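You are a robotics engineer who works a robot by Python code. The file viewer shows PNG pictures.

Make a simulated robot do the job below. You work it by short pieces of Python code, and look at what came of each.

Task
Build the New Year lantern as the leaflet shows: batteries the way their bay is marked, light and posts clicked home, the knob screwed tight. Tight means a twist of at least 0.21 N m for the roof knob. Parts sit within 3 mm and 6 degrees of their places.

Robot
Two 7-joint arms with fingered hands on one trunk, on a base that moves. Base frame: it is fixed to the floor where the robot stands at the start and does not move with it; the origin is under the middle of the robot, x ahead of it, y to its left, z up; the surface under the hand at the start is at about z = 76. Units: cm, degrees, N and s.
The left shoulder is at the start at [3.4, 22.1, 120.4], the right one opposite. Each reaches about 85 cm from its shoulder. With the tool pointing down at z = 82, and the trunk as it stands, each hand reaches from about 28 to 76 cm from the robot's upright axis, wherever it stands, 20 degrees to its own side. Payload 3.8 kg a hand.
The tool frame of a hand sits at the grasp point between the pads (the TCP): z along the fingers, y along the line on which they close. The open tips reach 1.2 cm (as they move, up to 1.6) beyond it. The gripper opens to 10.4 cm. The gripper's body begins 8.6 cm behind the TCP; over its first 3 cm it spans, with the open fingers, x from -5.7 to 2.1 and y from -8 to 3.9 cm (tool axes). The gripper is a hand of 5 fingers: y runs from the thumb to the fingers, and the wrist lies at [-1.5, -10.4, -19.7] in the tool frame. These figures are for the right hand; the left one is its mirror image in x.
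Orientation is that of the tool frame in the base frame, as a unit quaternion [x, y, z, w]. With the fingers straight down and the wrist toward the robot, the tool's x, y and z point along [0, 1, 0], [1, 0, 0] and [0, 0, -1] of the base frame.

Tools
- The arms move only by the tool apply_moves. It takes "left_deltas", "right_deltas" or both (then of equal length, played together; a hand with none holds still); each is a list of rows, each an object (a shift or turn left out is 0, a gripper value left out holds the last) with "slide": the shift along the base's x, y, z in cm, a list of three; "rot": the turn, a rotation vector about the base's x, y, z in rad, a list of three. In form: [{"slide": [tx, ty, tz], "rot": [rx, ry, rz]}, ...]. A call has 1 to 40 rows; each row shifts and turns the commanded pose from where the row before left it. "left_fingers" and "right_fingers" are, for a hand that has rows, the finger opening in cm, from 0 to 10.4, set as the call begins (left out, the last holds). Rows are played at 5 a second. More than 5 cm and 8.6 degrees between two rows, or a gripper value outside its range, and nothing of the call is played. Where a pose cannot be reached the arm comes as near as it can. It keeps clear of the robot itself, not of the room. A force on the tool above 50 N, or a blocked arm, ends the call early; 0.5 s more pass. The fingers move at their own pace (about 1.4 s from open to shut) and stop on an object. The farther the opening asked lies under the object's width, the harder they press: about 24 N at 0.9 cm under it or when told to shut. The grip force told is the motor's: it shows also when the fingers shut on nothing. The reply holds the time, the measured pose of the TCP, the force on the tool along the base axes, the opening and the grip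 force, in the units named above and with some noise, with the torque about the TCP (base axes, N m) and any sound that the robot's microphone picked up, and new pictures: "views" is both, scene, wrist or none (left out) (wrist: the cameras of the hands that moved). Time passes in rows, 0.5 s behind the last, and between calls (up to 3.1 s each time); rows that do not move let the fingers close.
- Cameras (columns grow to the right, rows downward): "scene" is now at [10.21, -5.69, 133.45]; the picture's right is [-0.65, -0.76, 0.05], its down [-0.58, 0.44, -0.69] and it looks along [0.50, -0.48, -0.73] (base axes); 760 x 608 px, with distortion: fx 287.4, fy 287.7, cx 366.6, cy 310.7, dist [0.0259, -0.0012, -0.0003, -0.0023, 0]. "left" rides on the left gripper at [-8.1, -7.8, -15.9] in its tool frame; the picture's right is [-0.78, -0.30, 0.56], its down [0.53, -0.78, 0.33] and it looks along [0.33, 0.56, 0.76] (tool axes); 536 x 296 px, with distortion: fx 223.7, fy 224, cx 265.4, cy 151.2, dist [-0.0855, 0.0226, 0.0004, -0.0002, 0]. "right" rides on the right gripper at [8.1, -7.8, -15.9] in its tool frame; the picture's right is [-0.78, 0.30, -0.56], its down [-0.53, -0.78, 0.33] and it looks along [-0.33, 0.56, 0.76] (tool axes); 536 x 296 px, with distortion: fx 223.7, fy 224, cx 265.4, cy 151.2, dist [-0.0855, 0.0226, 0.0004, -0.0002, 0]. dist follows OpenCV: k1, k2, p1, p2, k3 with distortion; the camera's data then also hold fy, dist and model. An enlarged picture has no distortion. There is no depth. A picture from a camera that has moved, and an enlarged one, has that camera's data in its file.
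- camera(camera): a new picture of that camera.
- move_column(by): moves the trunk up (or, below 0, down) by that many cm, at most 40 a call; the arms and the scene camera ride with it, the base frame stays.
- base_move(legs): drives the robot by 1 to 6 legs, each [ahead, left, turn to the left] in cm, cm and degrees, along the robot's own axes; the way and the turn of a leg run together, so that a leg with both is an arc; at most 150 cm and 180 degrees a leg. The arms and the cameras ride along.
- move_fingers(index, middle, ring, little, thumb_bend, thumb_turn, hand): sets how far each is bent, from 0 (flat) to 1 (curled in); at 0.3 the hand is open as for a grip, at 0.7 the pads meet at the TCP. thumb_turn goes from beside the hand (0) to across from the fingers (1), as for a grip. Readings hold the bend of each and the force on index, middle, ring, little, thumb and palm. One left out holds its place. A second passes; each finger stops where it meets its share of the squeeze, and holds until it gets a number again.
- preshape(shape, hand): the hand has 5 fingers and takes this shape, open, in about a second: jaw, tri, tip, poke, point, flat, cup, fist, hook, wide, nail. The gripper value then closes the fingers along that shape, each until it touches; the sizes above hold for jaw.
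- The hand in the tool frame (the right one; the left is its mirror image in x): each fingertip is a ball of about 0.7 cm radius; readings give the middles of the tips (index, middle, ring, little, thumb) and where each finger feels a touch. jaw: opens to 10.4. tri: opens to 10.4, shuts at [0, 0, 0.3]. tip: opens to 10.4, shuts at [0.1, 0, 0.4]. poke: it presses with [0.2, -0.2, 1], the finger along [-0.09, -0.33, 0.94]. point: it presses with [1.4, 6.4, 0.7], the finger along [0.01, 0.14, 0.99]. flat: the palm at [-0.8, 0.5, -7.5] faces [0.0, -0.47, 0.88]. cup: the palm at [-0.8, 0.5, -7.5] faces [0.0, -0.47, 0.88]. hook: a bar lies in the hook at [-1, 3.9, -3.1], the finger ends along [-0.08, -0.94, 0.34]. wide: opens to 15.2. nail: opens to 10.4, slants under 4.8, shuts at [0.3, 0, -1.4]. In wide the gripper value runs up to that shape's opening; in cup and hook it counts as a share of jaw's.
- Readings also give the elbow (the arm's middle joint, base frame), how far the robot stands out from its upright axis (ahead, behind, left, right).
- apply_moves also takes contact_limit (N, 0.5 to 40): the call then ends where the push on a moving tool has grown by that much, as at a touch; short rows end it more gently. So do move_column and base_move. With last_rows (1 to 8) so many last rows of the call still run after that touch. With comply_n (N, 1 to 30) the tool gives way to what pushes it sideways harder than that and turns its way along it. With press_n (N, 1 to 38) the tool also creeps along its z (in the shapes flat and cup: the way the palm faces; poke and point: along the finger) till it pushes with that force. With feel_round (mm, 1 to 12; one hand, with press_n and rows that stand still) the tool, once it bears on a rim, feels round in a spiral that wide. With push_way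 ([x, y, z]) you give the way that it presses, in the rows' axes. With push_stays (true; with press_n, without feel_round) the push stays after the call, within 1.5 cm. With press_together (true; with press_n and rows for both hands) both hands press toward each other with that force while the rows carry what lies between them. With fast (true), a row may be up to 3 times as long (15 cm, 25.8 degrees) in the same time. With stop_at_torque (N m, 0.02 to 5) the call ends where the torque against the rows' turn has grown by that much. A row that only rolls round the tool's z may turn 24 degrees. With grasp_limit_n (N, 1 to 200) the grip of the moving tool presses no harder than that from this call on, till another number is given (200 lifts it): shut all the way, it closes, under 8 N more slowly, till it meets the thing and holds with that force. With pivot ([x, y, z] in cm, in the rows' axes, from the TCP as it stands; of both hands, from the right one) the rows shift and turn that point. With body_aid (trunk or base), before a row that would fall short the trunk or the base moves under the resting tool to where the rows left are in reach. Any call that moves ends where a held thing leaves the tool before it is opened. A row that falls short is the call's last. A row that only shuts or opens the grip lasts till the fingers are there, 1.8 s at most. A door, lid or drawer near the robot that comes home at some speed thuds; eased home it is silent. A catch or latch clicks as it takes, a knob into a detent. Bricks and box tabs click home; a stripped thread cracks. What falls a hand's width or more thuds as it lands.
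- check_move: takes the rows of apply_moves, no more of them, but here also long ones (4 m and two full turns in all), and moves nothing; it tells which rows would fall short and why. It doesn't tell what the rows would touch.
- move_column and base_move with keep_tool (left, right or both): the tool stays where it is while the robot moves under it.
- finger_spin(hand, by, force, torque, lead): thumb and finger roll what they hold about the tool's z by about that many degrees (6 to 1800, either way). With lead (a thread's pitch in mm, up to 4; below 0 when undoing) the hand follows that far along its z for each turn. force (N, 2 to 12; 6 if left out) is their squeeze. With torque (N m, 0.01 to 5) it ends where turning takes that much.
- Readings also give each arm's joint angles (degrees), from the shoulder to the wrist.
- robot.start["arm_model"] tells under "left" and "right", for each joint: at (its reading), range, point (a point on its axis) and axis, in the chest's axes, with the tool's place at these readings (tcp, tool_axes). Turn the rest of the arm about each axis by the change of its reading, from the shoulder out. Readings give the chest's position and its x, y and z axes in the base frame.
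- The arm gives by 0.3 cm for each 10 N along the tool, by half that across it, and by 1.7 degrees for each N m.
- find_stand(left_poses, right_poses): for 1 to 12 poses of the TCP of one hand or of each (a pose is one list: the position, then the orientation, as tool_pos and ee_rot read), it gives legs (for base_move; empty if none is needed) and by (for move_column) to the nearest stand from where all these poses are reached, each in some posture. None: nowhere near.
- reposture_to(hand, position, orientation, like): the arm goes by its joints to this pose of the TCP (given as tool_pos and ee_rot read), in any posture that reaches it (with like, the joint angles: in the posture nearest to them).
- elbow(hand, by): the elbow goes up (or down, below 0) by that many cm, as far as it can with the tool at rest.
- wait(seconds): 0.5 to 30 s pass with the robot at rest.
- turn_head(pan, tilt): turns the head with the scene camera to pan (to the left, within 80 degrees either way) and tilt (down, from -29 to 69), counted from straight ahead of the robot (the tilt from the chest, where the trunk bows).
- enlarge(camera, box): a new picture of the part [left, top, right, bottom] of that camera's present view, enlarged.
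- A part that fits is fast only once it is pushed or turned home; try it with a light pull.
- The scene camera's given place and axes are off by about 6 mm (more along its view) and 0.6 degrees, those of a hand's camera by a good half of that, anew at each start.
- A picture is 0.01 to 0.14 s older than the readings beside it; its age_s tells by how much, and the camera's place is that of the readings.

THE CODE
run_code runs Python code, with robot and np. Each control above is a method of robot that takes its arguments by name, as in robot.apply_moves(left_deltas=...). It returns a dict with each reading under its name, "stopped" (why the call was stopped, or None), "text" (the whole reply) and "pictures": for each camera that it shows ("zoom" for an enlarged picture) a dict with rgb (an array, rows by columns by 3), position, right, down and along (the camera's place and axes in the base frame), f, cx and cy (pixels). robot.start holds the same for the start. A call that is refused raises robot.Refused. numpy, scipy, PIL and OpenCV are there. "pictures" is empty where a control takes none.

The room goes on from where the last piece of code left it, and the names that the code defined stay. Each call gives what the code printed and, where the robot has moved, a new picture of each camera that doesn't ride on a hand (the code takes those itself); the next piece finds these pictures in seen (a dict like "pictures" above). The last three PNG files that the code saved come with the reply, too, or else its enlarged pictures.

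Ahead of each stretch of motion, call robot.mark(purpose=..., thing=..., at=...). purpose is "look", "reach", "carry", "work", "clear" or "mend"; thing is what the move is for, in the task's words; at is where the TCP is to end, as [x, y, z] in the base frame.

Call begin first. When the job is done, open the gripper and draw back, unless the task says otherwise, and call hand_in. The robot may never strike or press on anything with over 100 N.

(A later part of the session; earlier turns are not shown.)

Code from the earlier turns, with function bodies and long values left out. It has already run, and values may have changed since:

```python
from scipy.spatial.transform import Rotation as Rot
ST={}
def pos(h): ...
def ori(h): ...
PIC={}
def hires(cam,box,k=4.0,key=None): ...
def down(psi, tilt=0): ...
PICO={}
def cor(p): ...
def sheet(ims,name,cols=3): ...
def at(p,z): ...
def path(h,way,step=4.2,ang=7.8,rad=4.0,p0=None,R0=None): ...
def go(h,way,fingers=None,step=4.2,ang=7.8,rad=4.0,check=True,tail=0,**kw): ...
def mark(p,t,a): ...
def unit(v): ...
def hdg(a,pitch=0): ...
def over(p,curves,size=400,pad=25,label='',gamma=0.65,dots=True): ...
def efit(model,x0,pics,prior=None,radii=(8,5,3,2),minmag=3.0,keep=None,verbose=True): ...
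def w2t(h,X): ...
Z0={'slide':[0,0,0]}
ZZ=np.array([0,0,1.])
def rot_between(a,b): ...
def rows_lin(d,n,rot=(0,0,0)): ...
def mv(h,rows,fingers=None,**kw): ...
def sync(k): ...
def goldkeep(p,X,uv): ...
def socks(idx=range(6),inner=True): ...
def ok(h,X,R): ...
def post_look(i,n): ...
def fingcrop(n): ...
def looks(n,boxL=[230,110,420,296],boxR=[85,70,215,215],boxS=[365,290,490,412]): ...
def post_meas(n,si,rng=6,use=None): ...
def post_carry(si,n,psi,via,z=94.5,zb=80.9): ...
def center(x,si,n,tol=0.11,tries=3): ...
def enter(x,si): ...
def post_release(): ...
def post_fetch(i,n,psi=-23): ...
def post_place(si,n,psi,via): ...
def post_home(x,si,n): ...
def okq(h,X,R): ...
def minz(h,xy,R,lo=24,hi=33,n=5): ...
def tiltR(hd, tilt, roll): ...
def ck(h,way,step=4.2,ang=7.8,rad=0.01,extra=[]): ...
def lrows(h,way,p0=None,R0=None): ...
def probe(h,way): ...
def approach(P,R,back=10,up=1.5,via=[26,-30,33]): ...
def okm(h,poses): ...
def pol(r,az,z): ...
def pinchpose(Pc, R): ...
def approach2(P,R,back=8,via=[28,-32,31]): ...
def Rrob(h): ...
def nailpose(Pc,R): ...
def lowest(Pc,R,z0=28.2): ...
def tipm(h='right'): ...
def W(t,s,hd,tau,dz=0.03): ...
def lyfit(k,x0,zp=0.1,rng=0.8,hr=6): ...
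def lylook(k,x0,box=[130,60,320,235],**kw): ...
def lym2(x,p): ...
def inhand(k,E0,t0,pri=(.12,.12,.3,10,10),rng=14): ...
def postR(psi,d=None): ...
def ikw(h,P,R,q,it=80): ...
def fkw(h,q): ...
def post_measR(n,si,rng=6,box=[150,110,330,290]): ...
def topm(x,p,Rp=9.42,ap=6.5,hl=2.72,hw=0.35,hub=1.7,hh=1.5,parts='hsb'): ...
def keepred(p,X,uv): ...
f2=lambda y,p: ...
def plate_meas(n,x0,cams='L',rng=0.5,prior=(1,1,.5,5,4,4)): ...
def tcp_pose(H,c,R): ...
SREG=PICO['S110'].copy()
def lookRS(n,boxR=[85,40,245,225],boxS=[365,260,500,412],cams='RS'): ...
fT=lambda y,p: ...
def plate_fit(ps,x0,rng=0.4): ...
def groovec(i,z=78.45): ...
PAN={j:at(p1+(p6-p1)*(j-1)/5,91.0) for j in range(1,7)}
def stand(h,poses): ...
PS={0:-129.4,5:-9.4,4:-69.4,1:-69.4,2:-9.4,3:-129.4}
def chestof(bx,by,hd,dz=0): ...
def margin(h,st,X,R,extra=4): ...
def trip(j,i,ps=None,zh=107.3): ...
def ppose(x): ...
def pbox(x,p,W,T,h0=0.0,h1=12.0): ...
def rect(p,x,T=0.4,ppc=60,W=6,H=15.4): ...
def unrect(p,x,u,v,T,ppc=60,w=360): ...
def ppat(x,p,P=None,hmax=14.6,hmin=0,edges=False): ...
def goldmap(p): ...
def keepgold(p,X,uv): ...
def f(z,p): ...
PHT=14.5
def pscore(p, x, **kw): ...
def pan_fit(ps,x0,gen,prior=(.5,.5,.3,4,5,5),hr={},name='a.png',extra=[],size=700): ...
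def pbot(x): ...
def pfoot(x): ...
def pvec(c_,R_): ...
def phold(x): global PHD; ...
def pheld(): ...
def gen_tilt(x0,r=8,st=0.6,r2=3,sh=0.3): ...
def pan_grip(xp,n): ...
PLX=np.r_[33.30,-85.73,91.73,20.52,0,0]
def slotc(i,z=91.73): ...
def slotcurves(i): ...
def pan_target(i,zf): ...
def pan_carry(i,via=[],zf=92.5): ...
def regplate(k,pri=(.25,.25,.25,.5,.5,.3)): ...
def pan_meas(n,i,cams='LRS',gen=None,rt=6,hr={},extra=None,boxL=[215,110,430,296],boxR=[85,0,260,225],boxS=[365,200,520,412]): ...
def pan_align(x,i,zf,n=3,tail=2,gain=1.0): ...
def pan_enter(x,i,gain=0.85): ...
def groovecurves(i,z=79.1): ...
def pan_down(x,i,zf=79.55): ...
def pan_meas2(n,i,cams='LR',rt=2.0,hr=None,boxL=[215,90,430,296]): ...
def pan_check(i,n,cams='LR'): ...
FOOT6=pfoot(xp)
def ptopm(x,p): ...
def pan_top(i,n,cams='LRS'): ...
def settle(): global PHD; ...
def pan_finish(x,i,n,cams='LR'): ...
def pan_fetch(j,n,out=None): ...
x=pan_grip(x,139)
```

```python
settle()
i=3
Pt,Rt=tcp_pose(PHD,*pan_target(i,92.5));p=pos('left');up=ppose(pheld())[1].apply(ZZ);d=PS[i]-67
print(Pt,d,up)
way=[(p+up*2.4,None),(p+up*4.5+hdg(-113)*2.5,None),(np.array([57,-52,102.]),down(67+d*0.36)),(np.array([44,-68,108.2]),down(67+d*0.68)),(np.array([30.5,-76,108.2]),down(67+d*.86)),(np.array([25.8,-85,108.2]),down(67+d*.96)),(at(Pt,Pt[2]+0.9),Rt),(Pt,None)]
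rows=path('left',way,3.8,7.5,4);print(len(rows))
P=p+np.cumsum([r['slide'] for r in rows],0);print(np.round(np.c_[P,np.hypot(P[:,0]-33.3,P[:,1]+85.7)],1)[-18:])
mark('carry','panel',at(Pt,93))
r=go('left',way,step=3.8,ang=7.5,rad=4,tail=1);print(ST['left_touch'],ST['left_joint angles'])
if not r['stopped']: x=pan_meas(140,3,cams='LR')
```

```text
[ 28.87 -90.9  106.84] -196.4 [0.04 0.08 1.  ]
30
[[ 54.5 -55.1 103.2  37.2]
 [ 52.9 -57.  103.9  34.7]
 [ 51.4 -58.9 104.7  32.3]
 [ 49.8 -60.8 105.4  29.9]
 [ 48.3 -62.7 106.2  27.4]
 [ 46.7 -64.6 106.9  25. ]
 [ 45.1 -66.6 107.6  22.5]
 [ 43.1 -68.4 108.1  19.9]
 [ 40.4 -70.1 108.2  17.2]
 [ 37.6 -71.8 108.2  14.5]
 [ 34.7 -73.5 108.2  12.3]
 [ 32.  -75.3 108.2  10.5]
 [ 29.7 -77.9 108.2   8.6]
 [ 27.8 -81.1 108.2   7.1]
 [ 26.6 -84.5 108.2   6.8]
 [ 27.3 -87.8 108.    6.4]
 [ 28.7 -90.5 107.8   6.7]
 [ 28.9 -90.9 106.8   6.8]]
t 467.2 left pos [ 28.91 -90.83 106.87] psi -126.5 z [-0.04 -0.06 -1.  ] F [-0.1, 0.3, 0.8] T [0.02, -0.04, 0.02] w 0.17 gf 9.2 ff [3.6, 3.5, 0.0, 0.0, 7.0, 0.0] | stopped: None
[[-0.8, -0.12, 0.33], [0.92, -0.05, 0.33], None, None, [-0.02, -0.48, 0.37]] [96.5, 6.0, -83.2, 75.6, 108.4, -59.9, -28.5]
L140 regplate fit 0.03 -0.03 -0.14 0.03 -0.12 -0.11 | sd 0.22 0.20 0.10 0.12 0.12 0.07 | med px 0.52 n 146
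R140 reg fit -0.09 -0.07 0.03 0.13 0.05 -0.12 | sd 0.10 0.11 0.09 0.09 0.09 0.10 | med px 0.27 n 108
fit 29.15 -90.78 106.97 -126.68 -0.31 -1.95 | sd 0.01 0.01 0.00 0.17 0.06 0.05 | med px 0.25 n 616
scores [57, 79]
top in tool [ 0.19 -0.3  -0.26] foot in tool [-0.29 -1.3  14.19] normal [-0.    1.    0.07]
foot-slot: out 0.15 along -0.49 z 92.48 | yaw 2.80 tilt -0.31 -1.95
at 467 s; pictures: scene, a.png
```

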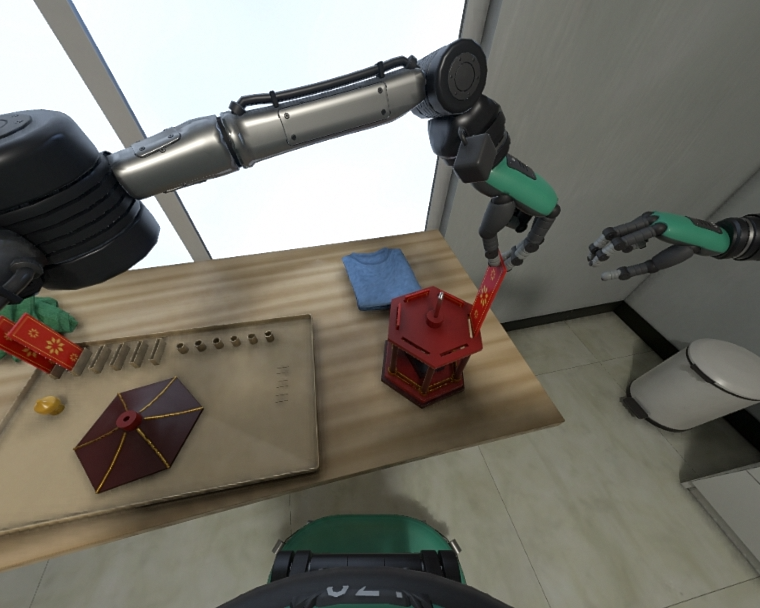

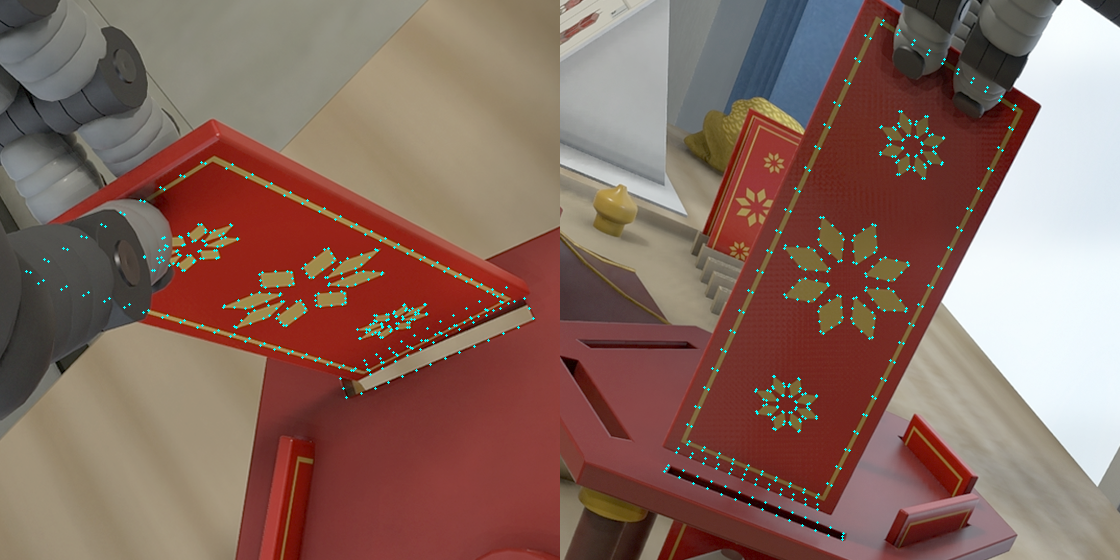

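```python
pan_align(x,3,92.0)
x=pan_meas(141,3,cams='LR',rt=1.2)
```

```text
t 468.5 left pos [ 28.94 -91.02 106.45] psi -129.7 z [-0.02 -0.08 -1.  ] F [-0.8, -0.2, 0.1] T [-0.01, -0.01, 0.01] w 0.17 gf 9.1 ff [3.6, 3.4, 0.0, 0.0, 7.0, 0.0] | stopped: None
L141 regplate fit -0.04 0.00 0.04 -0.13 -0.06 -0.12 | sd 0.22 0.19 0.09 0.11 0.11 0.07 | med px 0.31 n 144
R141 reg fit -0.10 -0.05 0.01 0.12 0.05 -0.11 | sd 0.10 0.11 0.09 0.09 0.09 0.10 | med px 0.36 n 110
fit 29.23 -90.97 106.55 -129.40 -0.43 -0.03 | sd 0.01 0.01 0.00 0.21 0.07 0.05 | med px 0.49 n 617
scores [56, 79]
top in tool [ 0.23 -0.27 -0.2 ] foot in tool [-0.29 -1.23 14.26] normal [0.   1.   0.07]
foot-slot: out 0.25 along 0.18 z 92.05 | yaw 0.08 tilt -0.43 -0.03
at 469 s; pictures: scene, a.png
```

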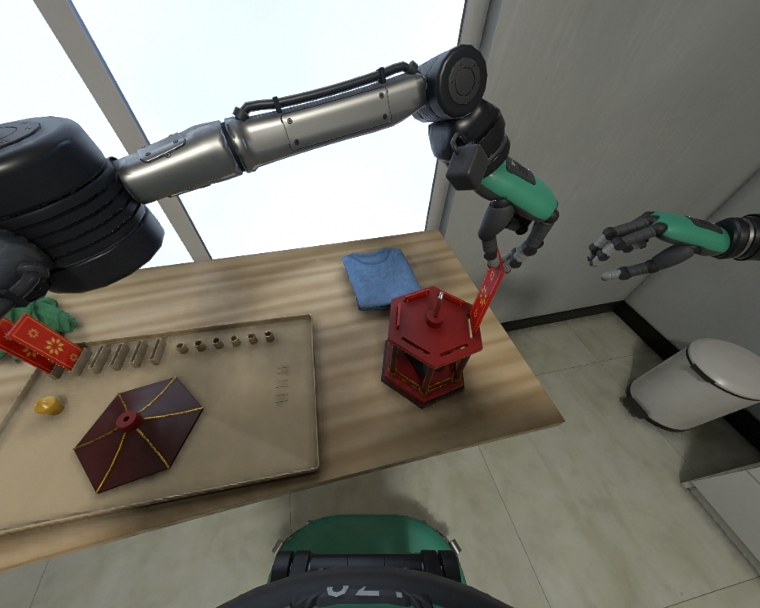

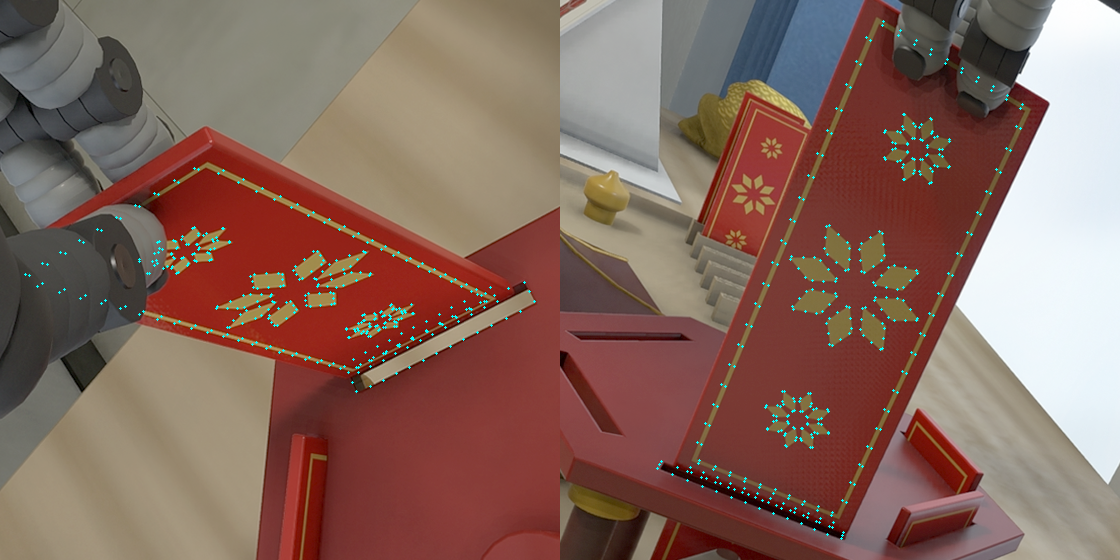

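```python
pan_enter(x,3)
x=pan_meas(142,3,cams='LR',rt=1.2,hr={'left':dict(hmax=13.2),'right':dict(hmax=13.2)})
```

```text
t 470.6 left pos [ 28.89 -90.8  105.16] psi -129.7 z [-0.02 -0.08 -1.  ] F [-0.6, -0.2, -0.1] T [0.01, -0.01, 0.01] w 0.2 gf 9.0 ff [3.4, 4.1, 0.0, 0.1, 7.5, 0.0] | stopped: None
L142 regplate fit -0.06 0.00 -0.07 0.18 -0.03 -0.04 | sd 0.22 0.19 0.09 0.10 0.11 0.07 | med px 0.30 n 148
R142 reg fit 0.03 0.11 0.00 0.04 -0.30 0.06 | sd 0.11 0.12 0.11 0.10 0.10 0.11 | med px 0.64 n 112
fit 29.43 -90.78 105.43 -126.48 -0.79 0.02 | sd 0.01 0.01 0.01 0.29 0.11 0.07 | med px 0.70 n 494
scores [25, 70]
top in tool [ 0.34 -0.23 -0.29] foot in tool [-0.13 -1.14 14.17] normal [0.05 1.   0.06]
foot-slot: out 0.07 along 0.24 z 90.93 | yaw 3.00 tilt -0.79 0.02
at 471 s; pictures: scene, a.png
```

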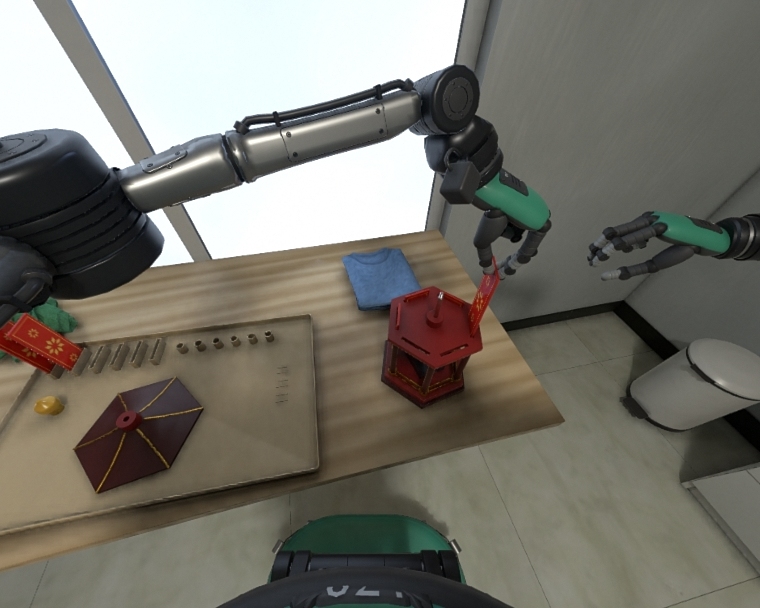

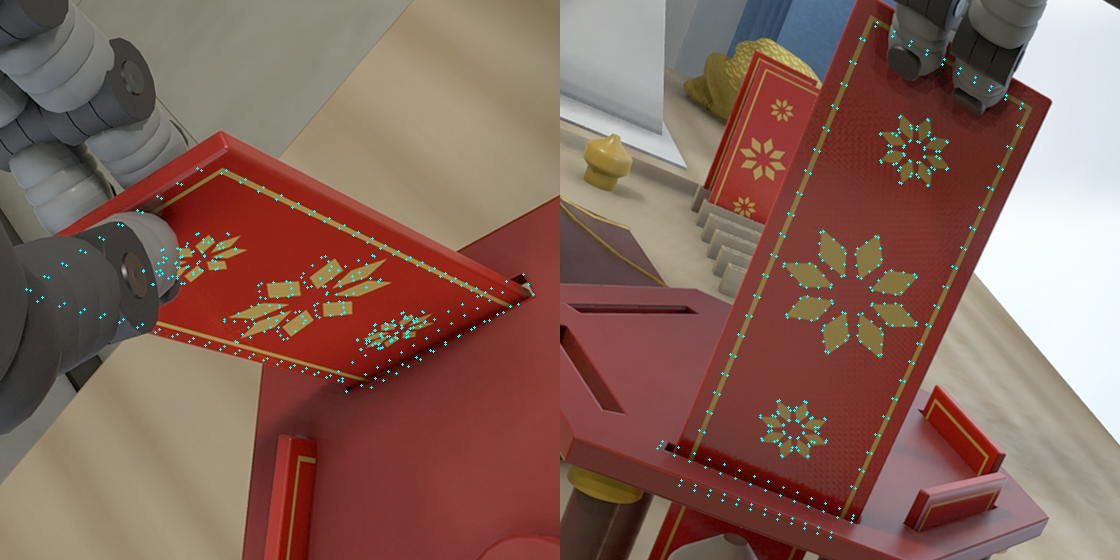

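```python
x0=pheld();print(x0)
x0[3]=-129.4
gen=[x0+np.r_[hdg(x0[3])*a+hdg(x0[3]+90)*b,0,0,0]+[0,0,dz,0,t,0] for a in(-.1,0,.1,.2) for b in (-.2,-.1,0,.1) for dz in (-.2,-.1,0) for t in np.arange(-1,1.1,.4)]
x=pan_meas(143,3,cams='LR',gen=gen,hr={'left':dict(hmax=13.2),'right':dict(hmax=13.2)})
```

```text
[  29.43  -90.78  105.43 -126.48   -0.79    0.02]
L143 regplate fit -0.06 0.01 -0.08 0.18 -0.03 -0.04 | sd 0.22 0.19 0.09 0.10 0.11 0.07 | med px 0.32 n 146
R143 reg fit 0.02 0.09 0.01 0.06 -0.26 0.04 | sd 0.11 0.12 0.11 0.10 0.11 0.11 | med px 0.71 n 111
fit 29.42 -90.77 105.43 -127.00 -0.85 0.05 | sd 0.01 0.01 0.01 0.28 0.11 0.06 | med px 0.69 n 502
scores [25, 71]
top in tool [ 0.32 -0.23 -0.29] foot in tool [-0.14 -1.12 14.18] normal [0.05 1.   0.06]
foot-slot: out 0.08 along 0.24 z 90.93 | yaw 2.48 tilt -0.85 0.05
at 471 s; pictures: a.png
```

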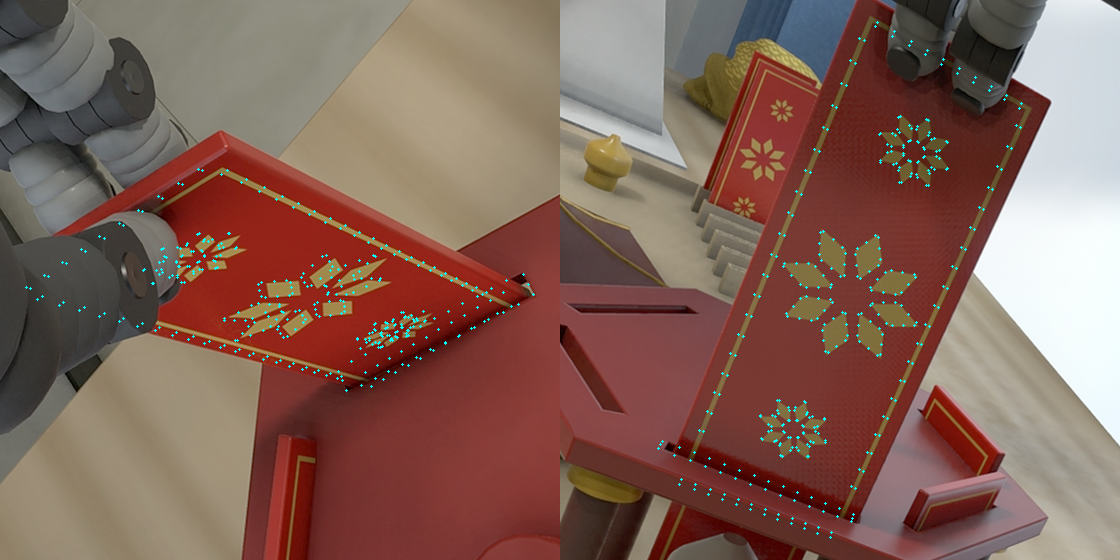

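```python
for k in ['R136','R137','R140','R141','R142','R143']: print(k,np.round(PICO[k],2),PIC[k]['position'],PIC[k]['along'])
ps=[cor('R141'),cor('R143')]
sheet([over(p,socks(inner=False)+fT(PLX,p),800) for p in ps],'a.png',2)
```

```text
R136 [-0.01 -0.16  0.05  0.18  0.17 -0.05] [   6.21 -117.96  108.01] [ 0.89  0.36 -0.29]
R137 [-0.01 -0.15  0.05  0.18  0.17 -0.04] [   6.2  -117.95  108.02] [ 0.89  0.36 -0.29]
R140 [-0.09 -0.07  0.03  0.13  0.05 -0.12] [   6.29 -117.87  108.05] [ 0.89  0.36 -0.29]
R141 [-0.1  -0.05  0.01  0.12  0.05 -0.11] [   6.29 -117.92  108.04] [ 0.89  0.36 -0.29]
R142 [ 0.03  0.11  0.    0.04 -0.3   0.06] [   6.29 -117.91  108.05] [ 0.89  0.36 -0.29]
R143 [ 0.02  0.09  0.01  0.06 -0.26  0.04] [   6.29 -117.91  108.05] [ 0.89  0.36 -0.29]
at 471 s; pictures: a.png
```

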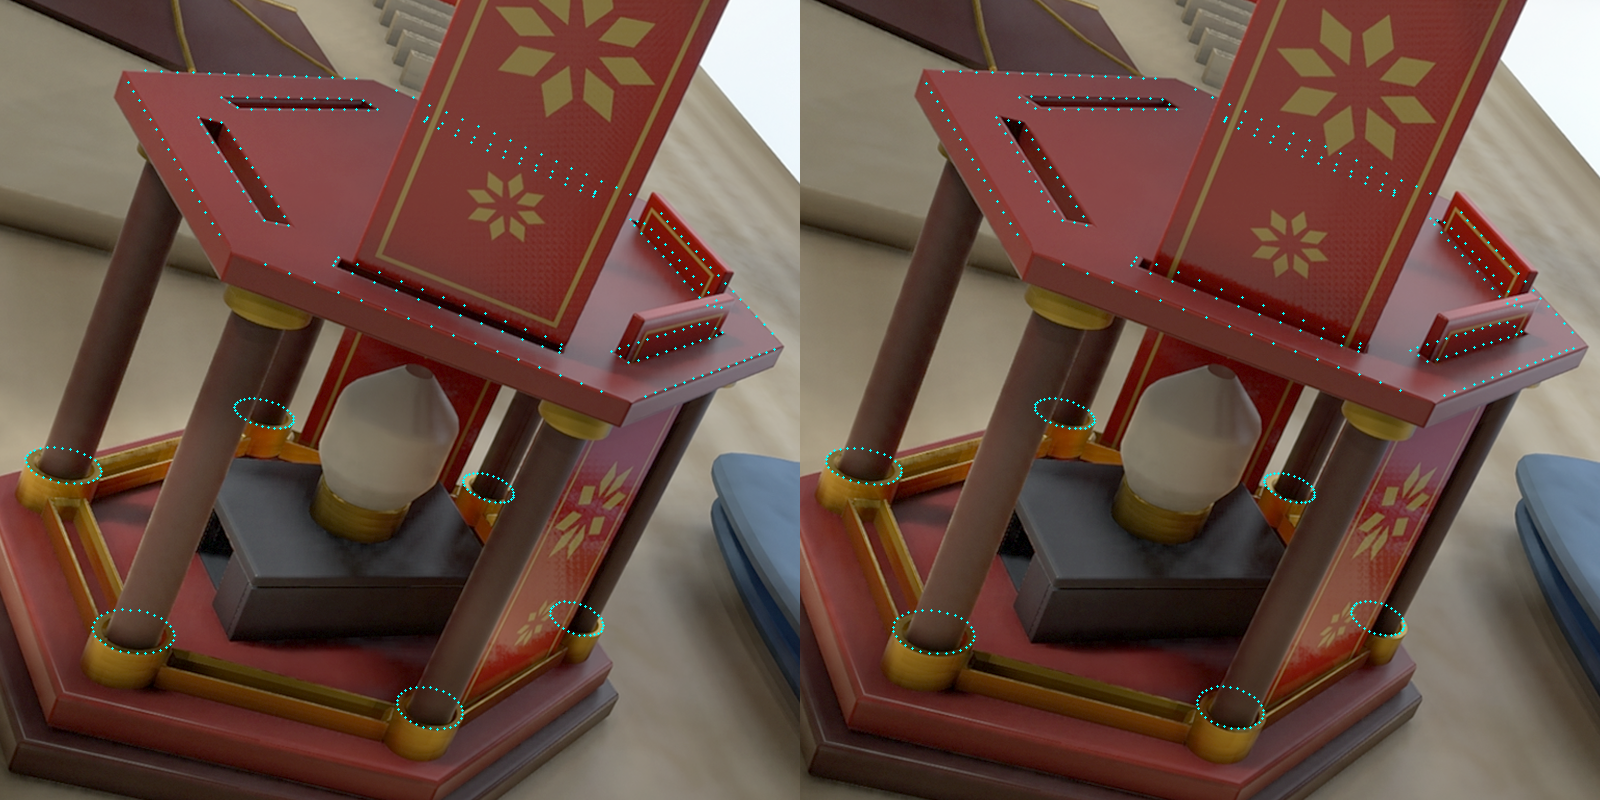

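```python
RREF=cor('R141')
def regR(k):
    PICO[k]=np.zeros(6);p=cor(k);o=p['position'];curves=socks(inner=False)
    Rp=Rot.from_matrix(np.c_[p['right'],p['down'],p['along']]);Rq=Rot.from_matrix(np.c_[RREF['right'],RREF['down'],RREF['along']])
    x0=np.r_[np.degrees((Rq*Rp.inv()).as_rotvec()),RREF['position']-o]
    def mod(x,p_):
        R=Rot.from_rotvec(np.radians(x[:3])).inv();return [o+R.apply(c-o-x[3:]) for c in curves]
    print(k,end=' regR ');PICO[k]=efit(mod,x0,[p],prior=(.1,.1,.1,.12,.12,.1),radii=(3,2),keep=goldkeep);sync(k)
def lookRS(n,boxR=[85,40,245,225],boxS=[365,260,500,412],cams='RS'):
    ps=[]
    if 'R' in cams: hires('right',boxR,6,'R%s'%n);regR('R%s'%n);ps.append(cor('R%s'%n))
    if 'S' in cams: hires('scene',boxS,6,'S%s'%n);PICO['S%s'%n]=SREG.copy();ps.append(cor('S%s'%n))
    return ps
x0=pheld();x0[3]=-129.4;x0[4]=-0.4
gen=[x0+np.r_[hdg(x0[3])*a+hdg(x0[3]+90)*b,0,0,0]+[0,0,dz,0,t,0] for a in(-.1,0,.1,.2) for b in (-.3,-.2,-.1,0,.1) for dz in (-.2,-.1,0) for t in np.arange(-1,1.1,.4)]
x=pan_meas(144,3,cams='LR',gen=gen,hr={'left':dict(hmax=13.2),'right':dict(hmax=13.2)})
```

```text
L144 regplate fit -0.07 -0.00 -0.07 0.17 -0.03 -0.04 | sd 0.22 0.19 0.09 0.10 0.11 0.07 | med px 0.30 n 147
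R144 regR fit -0.12 -0.07 0.02 0.13 0.07 -0.13 | sd 0.07 0.07 0.07 0.06 0.06 0.07 | med px 0.29 n 111
fit 29.34 -90.66 105.33 -129.78 -0.89 0.26 | sd 0.01 0.01 0.00 0.18 0.06 0.05 | med px 0.25 n 592
scores [55, 73]
top in tool [ 0.19 -0.28 -0.2 ] foot in tool [-0.24 -1.16 14.26] normal [-0.    1.    0.06]
foot-slot: out 0.05 along 0.14 z 90.84 | yaw -0.30 tilt -0.89 0.26
at 471 s; pictures: a.png
```

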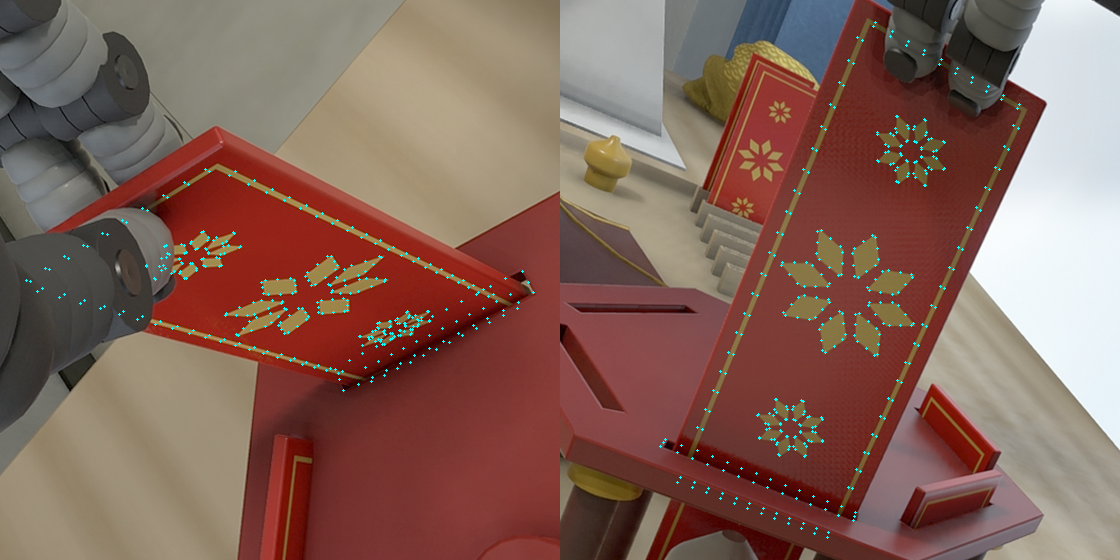

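```python
r=pan_down(x,3)
x=pan_meas2(145,3,cams='LR',hr={'left':dict(hmax=2.4)})
```

```text
t 475.5 left pos [ 28.78 -90.87  93.9 ] psi -129.5 z [-0.01 -0.07 -1.  ] F [0.3, 0.7, 0.2] T [0.0, 0.0, 0.01] w 0.32 gf 9.2 ff [3.2, 4.4, 0.1, 0.0, 7.8, 0.0] | stopped: None
L145 regplate fit -0.06 -0.07 0.03 -0.10 -0.08 0.04 | sd 0.20 0.14 0.08 0.05 0.06 0.05 | med px 0.24 n 104
R145 regR fit -0.13 -0.07 0.01 0.12 0.08 -0.11 | sd 0.07 0.07 0.07 0.06 0.07 0.07 | med px 0.28 n 101
fit 29.05 -90.73 94.05 -127.03 1.32 0.19 | sd 0.01 0.02 0.01 0.50 0.12 0.07 | med px 0.24 n 315
scores [5, 58]
top in tool [ 0.14 -0.24 -0.26] foot in tool [-0.29 -1.45 14.18] normal [0.04 1.   0.08]
foot-groove: out -0.26 along 0.00 z 79.56 | in slot out 0.02 along -0.10 | yaw 2.37
at 476 s; pictures: scene, a.png
```

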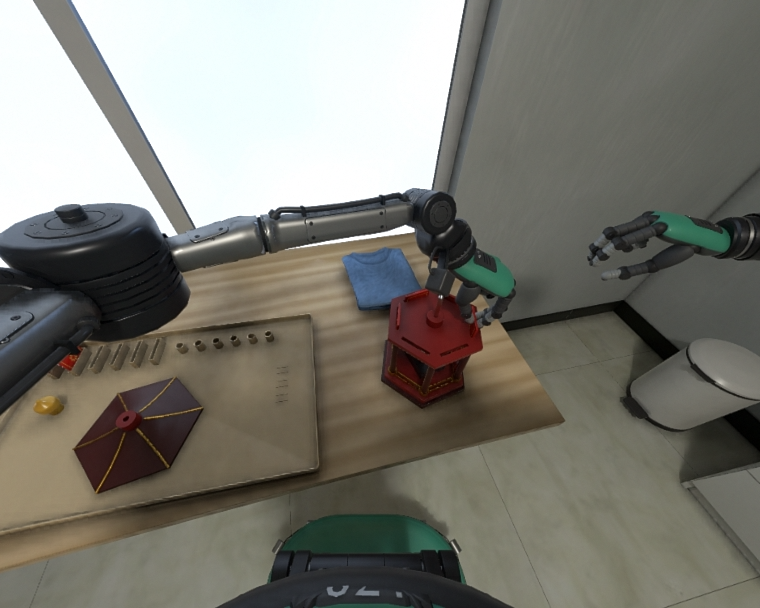

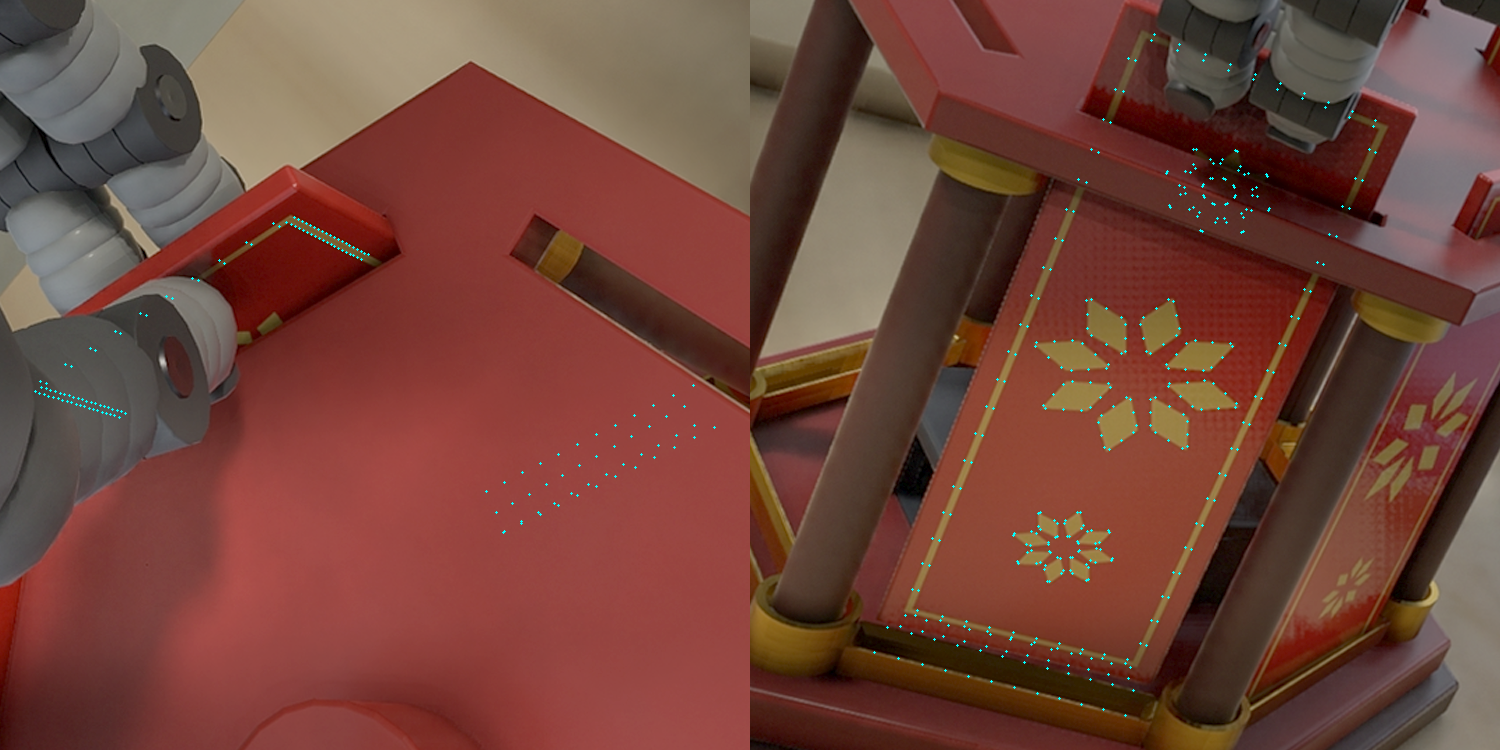

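```python
x=pan_meas2(146,3,cams='LRS',hr={'left':dict(hmax=2.4)})
p=cor('S146');q=cor('R146')
sheet([over(p,groovecurves(3)+ptopm(x,p),760),over(q,groovecurves(3),760)],'b.png',2)
```

```text
L146 regplate fit -0.05 -0.06 0.03 -0.10 -0.09 0.04 | sd 0.20 0.14 0.08 0.05 0.06 0.05 | med px 0.23 n 110
R146 regR fit -0.12 -0.07 0.00 0.13 0.08 -0.12 | sd 0.07 0.07 0.07 0.06 0.07 0.07 | med px 0.28 n 104
fit 29.05 -90.73 94.05 -127.02 1.33 0.19 | sd 0.01 0.01 0.01 0.39 0.11 0.06 | med px 0.24 n 349
scores [5, 58, 4]
top in tool [ 0.14 -0.25 -0.26] foot in tool [-0.29 -1.45 14.19] normal [0.04 1.   0.08]
foot-groove: out -0.27 along -0.00 z 79.55 | in slot out 0.01 along -0.10 | yaw 2.38
at 476 s; pictures: a.png, b.png
```

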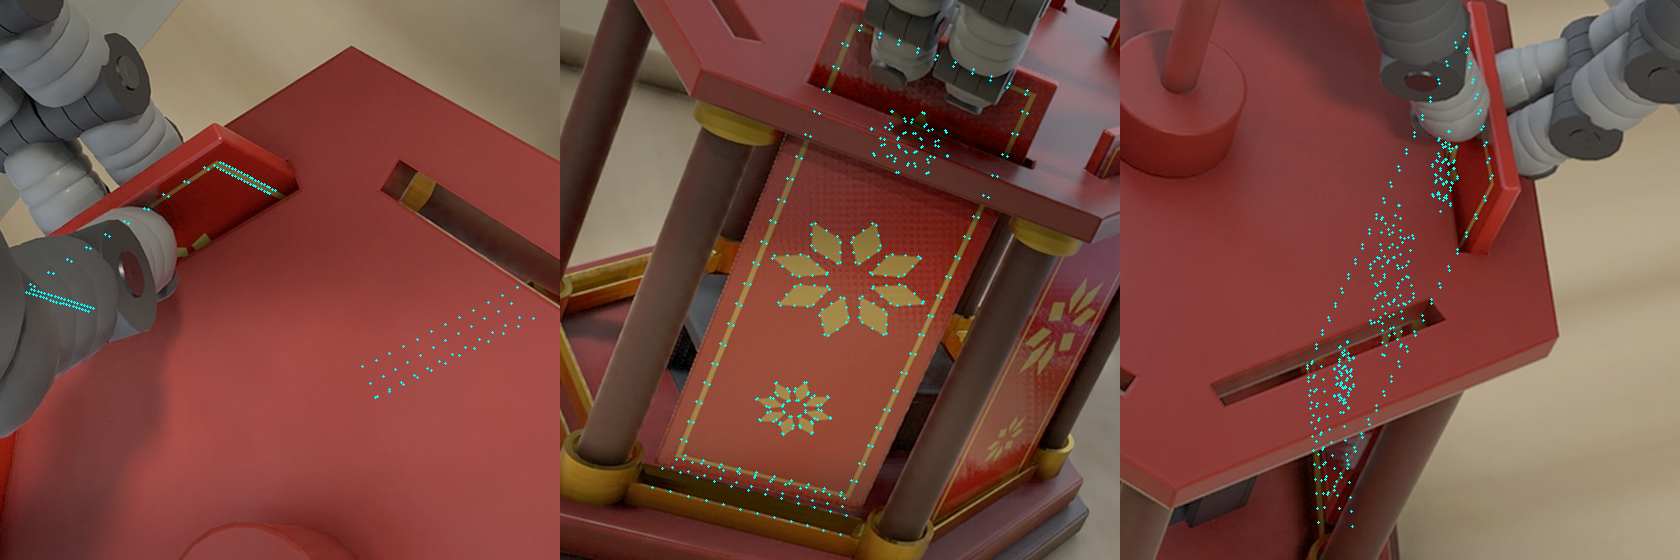

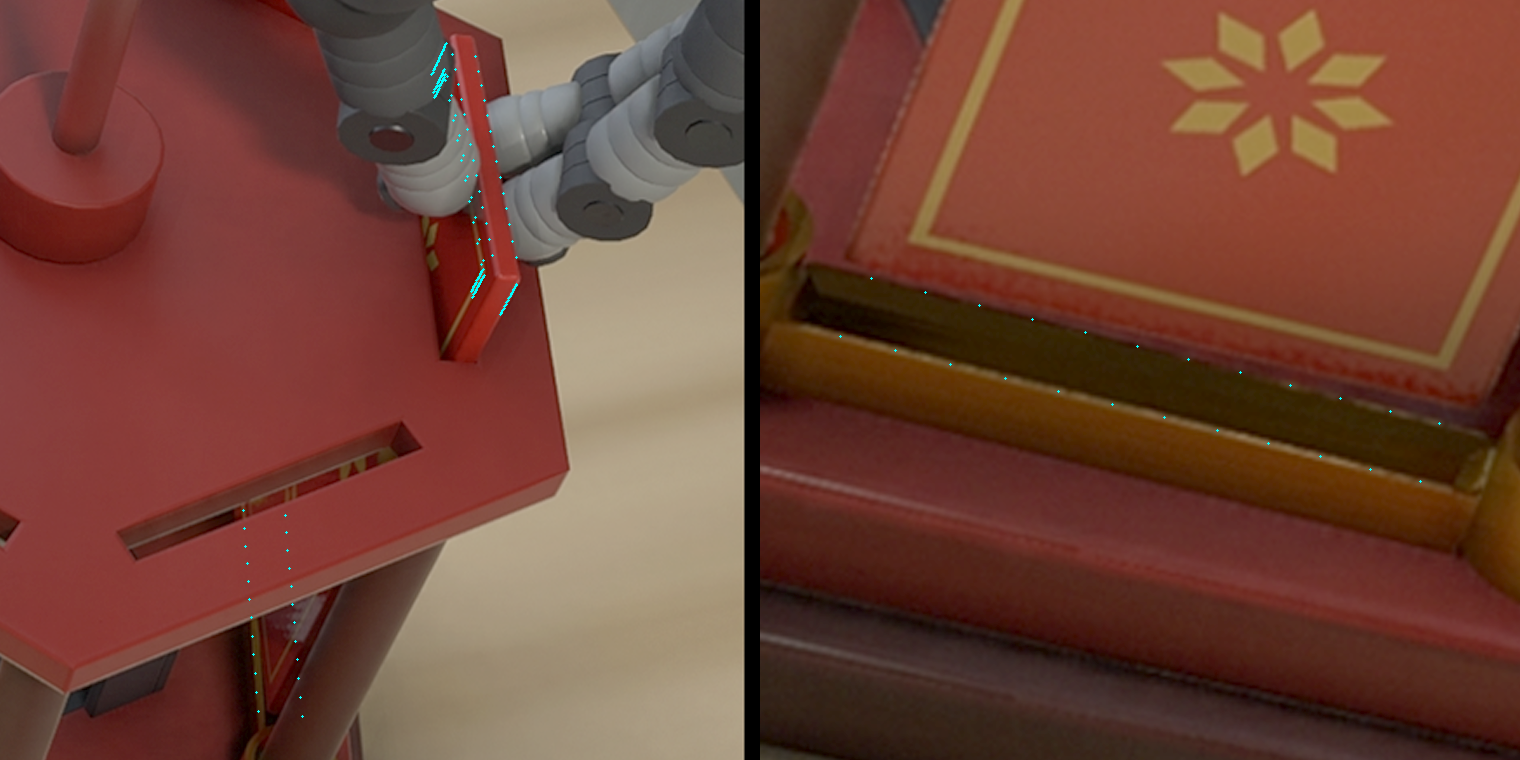

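```python
def pan_finish2(x,i,n,cams='LR',g=0.9):
    f=pfoot(x);c_,R_=ppose(x);m_=c_+R_.apply([0,0,-(c_[2]-91.33)]);z0=pos('left')[2]
    m2=m_+at(slotc(i)-m_,0)*0.6;f2=f+at(groovec(i)-f,0)*g
    Rr=rot_between(unit(f-m_),unit(f2-m2));p=pos('left');p2=m2+Rr.apply(p-m_)
    d=p2-p;rv=Rr.as_rotvec();print('shift',d,'turn',np.degrees(rv))
    dz=-(f[2]-79.3)
    rows=[{'slide':[float(v) for v in (d+[0,0,dz])/2],'rot':[float(v) for v in rv/2]}]*2+rows_lin([0,0,-0.52],4)
    r=mv('left',rows,contact_limit=2.5)
    print('foot now ~%.2f'%(f[2]-(z0-pos('left')[2])))
    if r['stopped'] and pos('left')[2]>93.3: print('STOPPED EARLY');return None
    mark('clear','panel',pos('left')+[0,0,9])
    r=mv('left',[Z0,Z0,{'slide':[0,0,0.5]},{'slide':[0,0,1.0]}],fingers=1.7)
    return pan_check(i,n,cams)
x=pan_finish2(x,3,147)
if x is not None: pan_top(3,147,'LR')
```

```text
shift [0.09 0.   0.01] turn [-0.76  0.99  0.  ]
t 477.1 left pos [ 28.92 -91.01  93.06] psi -129.4 z [-0.03 -0.08 -1.  ] F [1.0, 0.0, -0.7] T [0.0, 0.01, -0.06] w 0.32 gf 8.8 ff [3.2, 4.3, 0.0, 0.0, 7.8, 0.0] | stopped: None
foot now ~78.81
t 479.3 left pos [ 28.85 -90.82  94.6 ] psi -129.4 z [-0.03 -0.08 -1.  ] F [-0.3, -0.4, 1.8] T [0.03, -0.01, -0.01] w 1.85 gf 0.1 ff [0.1, 0.0, 0.1, 0.0, 0.1, 0.0] | stopped: None
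L147 regplate fit -0.06 -0.07 0.11 -0.03 -0.23 -0.09 | sd 0.20 0.14 0.08 0.05 0.06 0.05 | med px 0.24 n 118
R147 regR fit -0.11 -0.08 0.03 0.14 0.06 -0.12 | sd 0.07 0.07 0.07 0.06 0.06 0.07 | med px 0.25 n 103
fit 29.04 -90.75 92.97 -128.78 0.30 -0.16 | sd 0.01 0.01 0.01 0.48 0.10 0.07 | med px 0.25 n 327
scores [2, 66]
SEAT side 3: out 0.01 along -0.07 foot z 78.47 top z 92.97
fit 29.01 -90.79 92.90 -129.33 0.12 0.06 | sd 0.01 0.01 0.01 0.33 0.47 0.36 | med px 0.50 n 273
side 3 TOP z 92.90
at 479 s; pictures: scene, a.png, b.png
```

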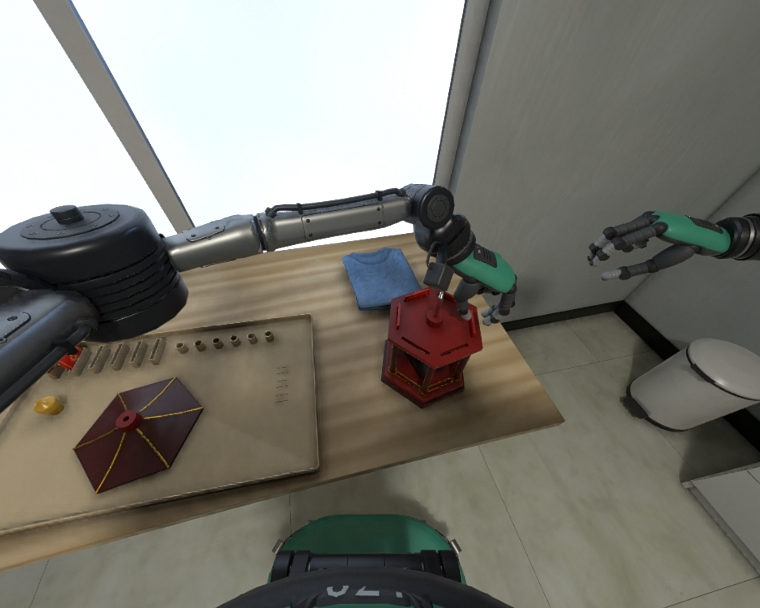

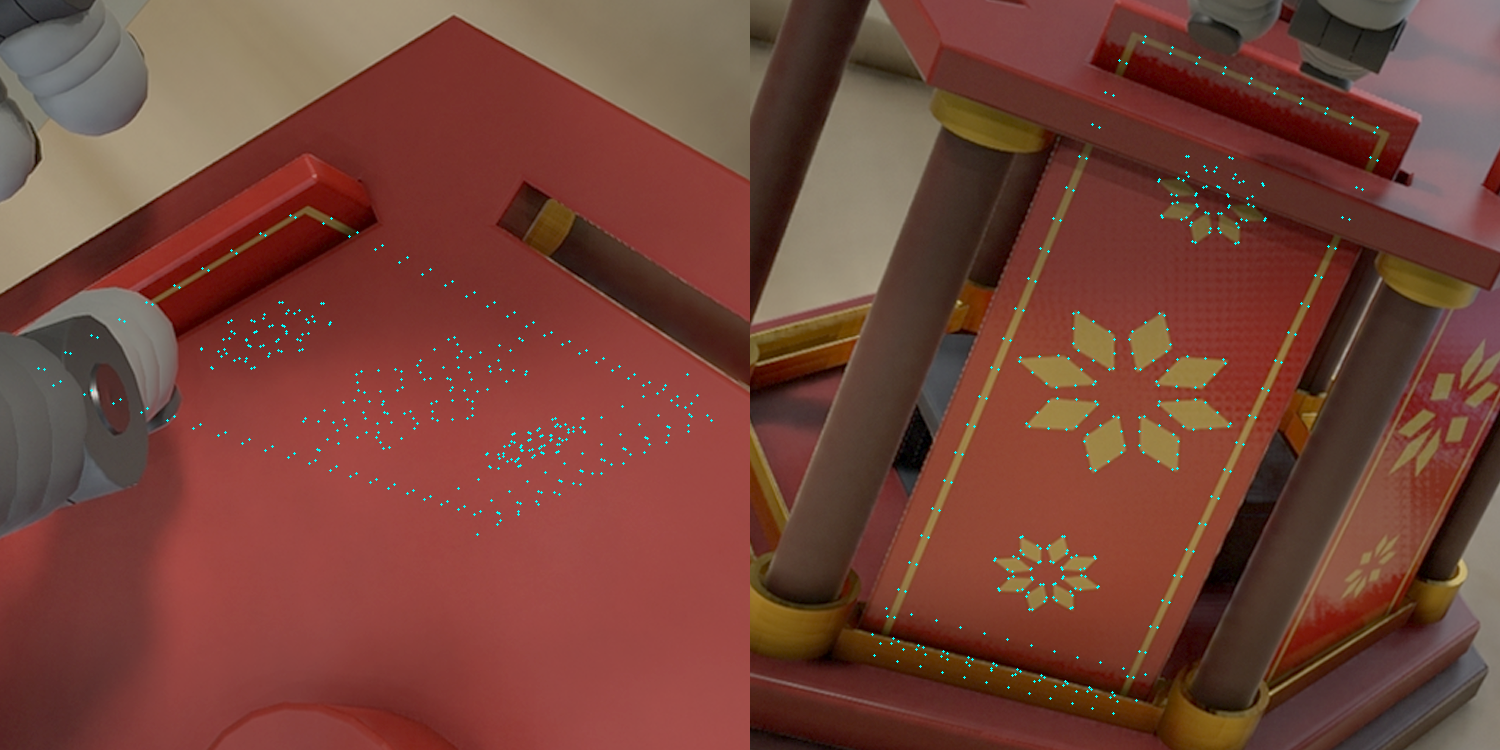

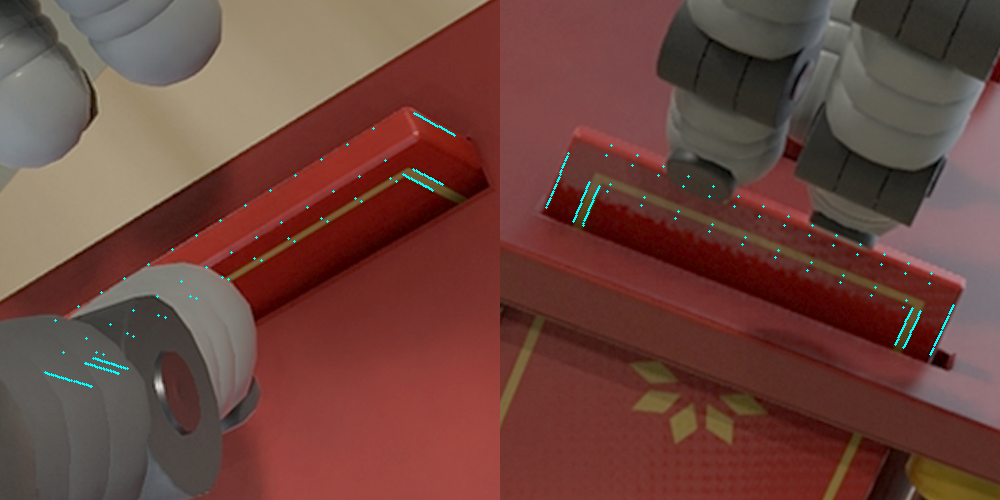

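```python
x=pan_fetch(2,148)
```

```text
t 485.7 left pos [ 73.21 -23.05  93.26] psi 67.3 z [-0.01 -0.   -1.  ] F [0.1, -0.3, 0.2] T [-0.02, 0.06, 0.03] w 1.85 gf 0.1 ff [0.0, 0.0, 0.1, 0.1, 0.1, 0.0] | stopped: None
fit 73.10 -22.93 91.04 67.08 3.16 -0.14 | sd 0.02 0.05 0.09 0.22 0.09 0.10 | med px 0.02 n 305
scores [58]
top in tool [0.17 0.03 2.23]
at 486 s; pictures: scene, b.png
```

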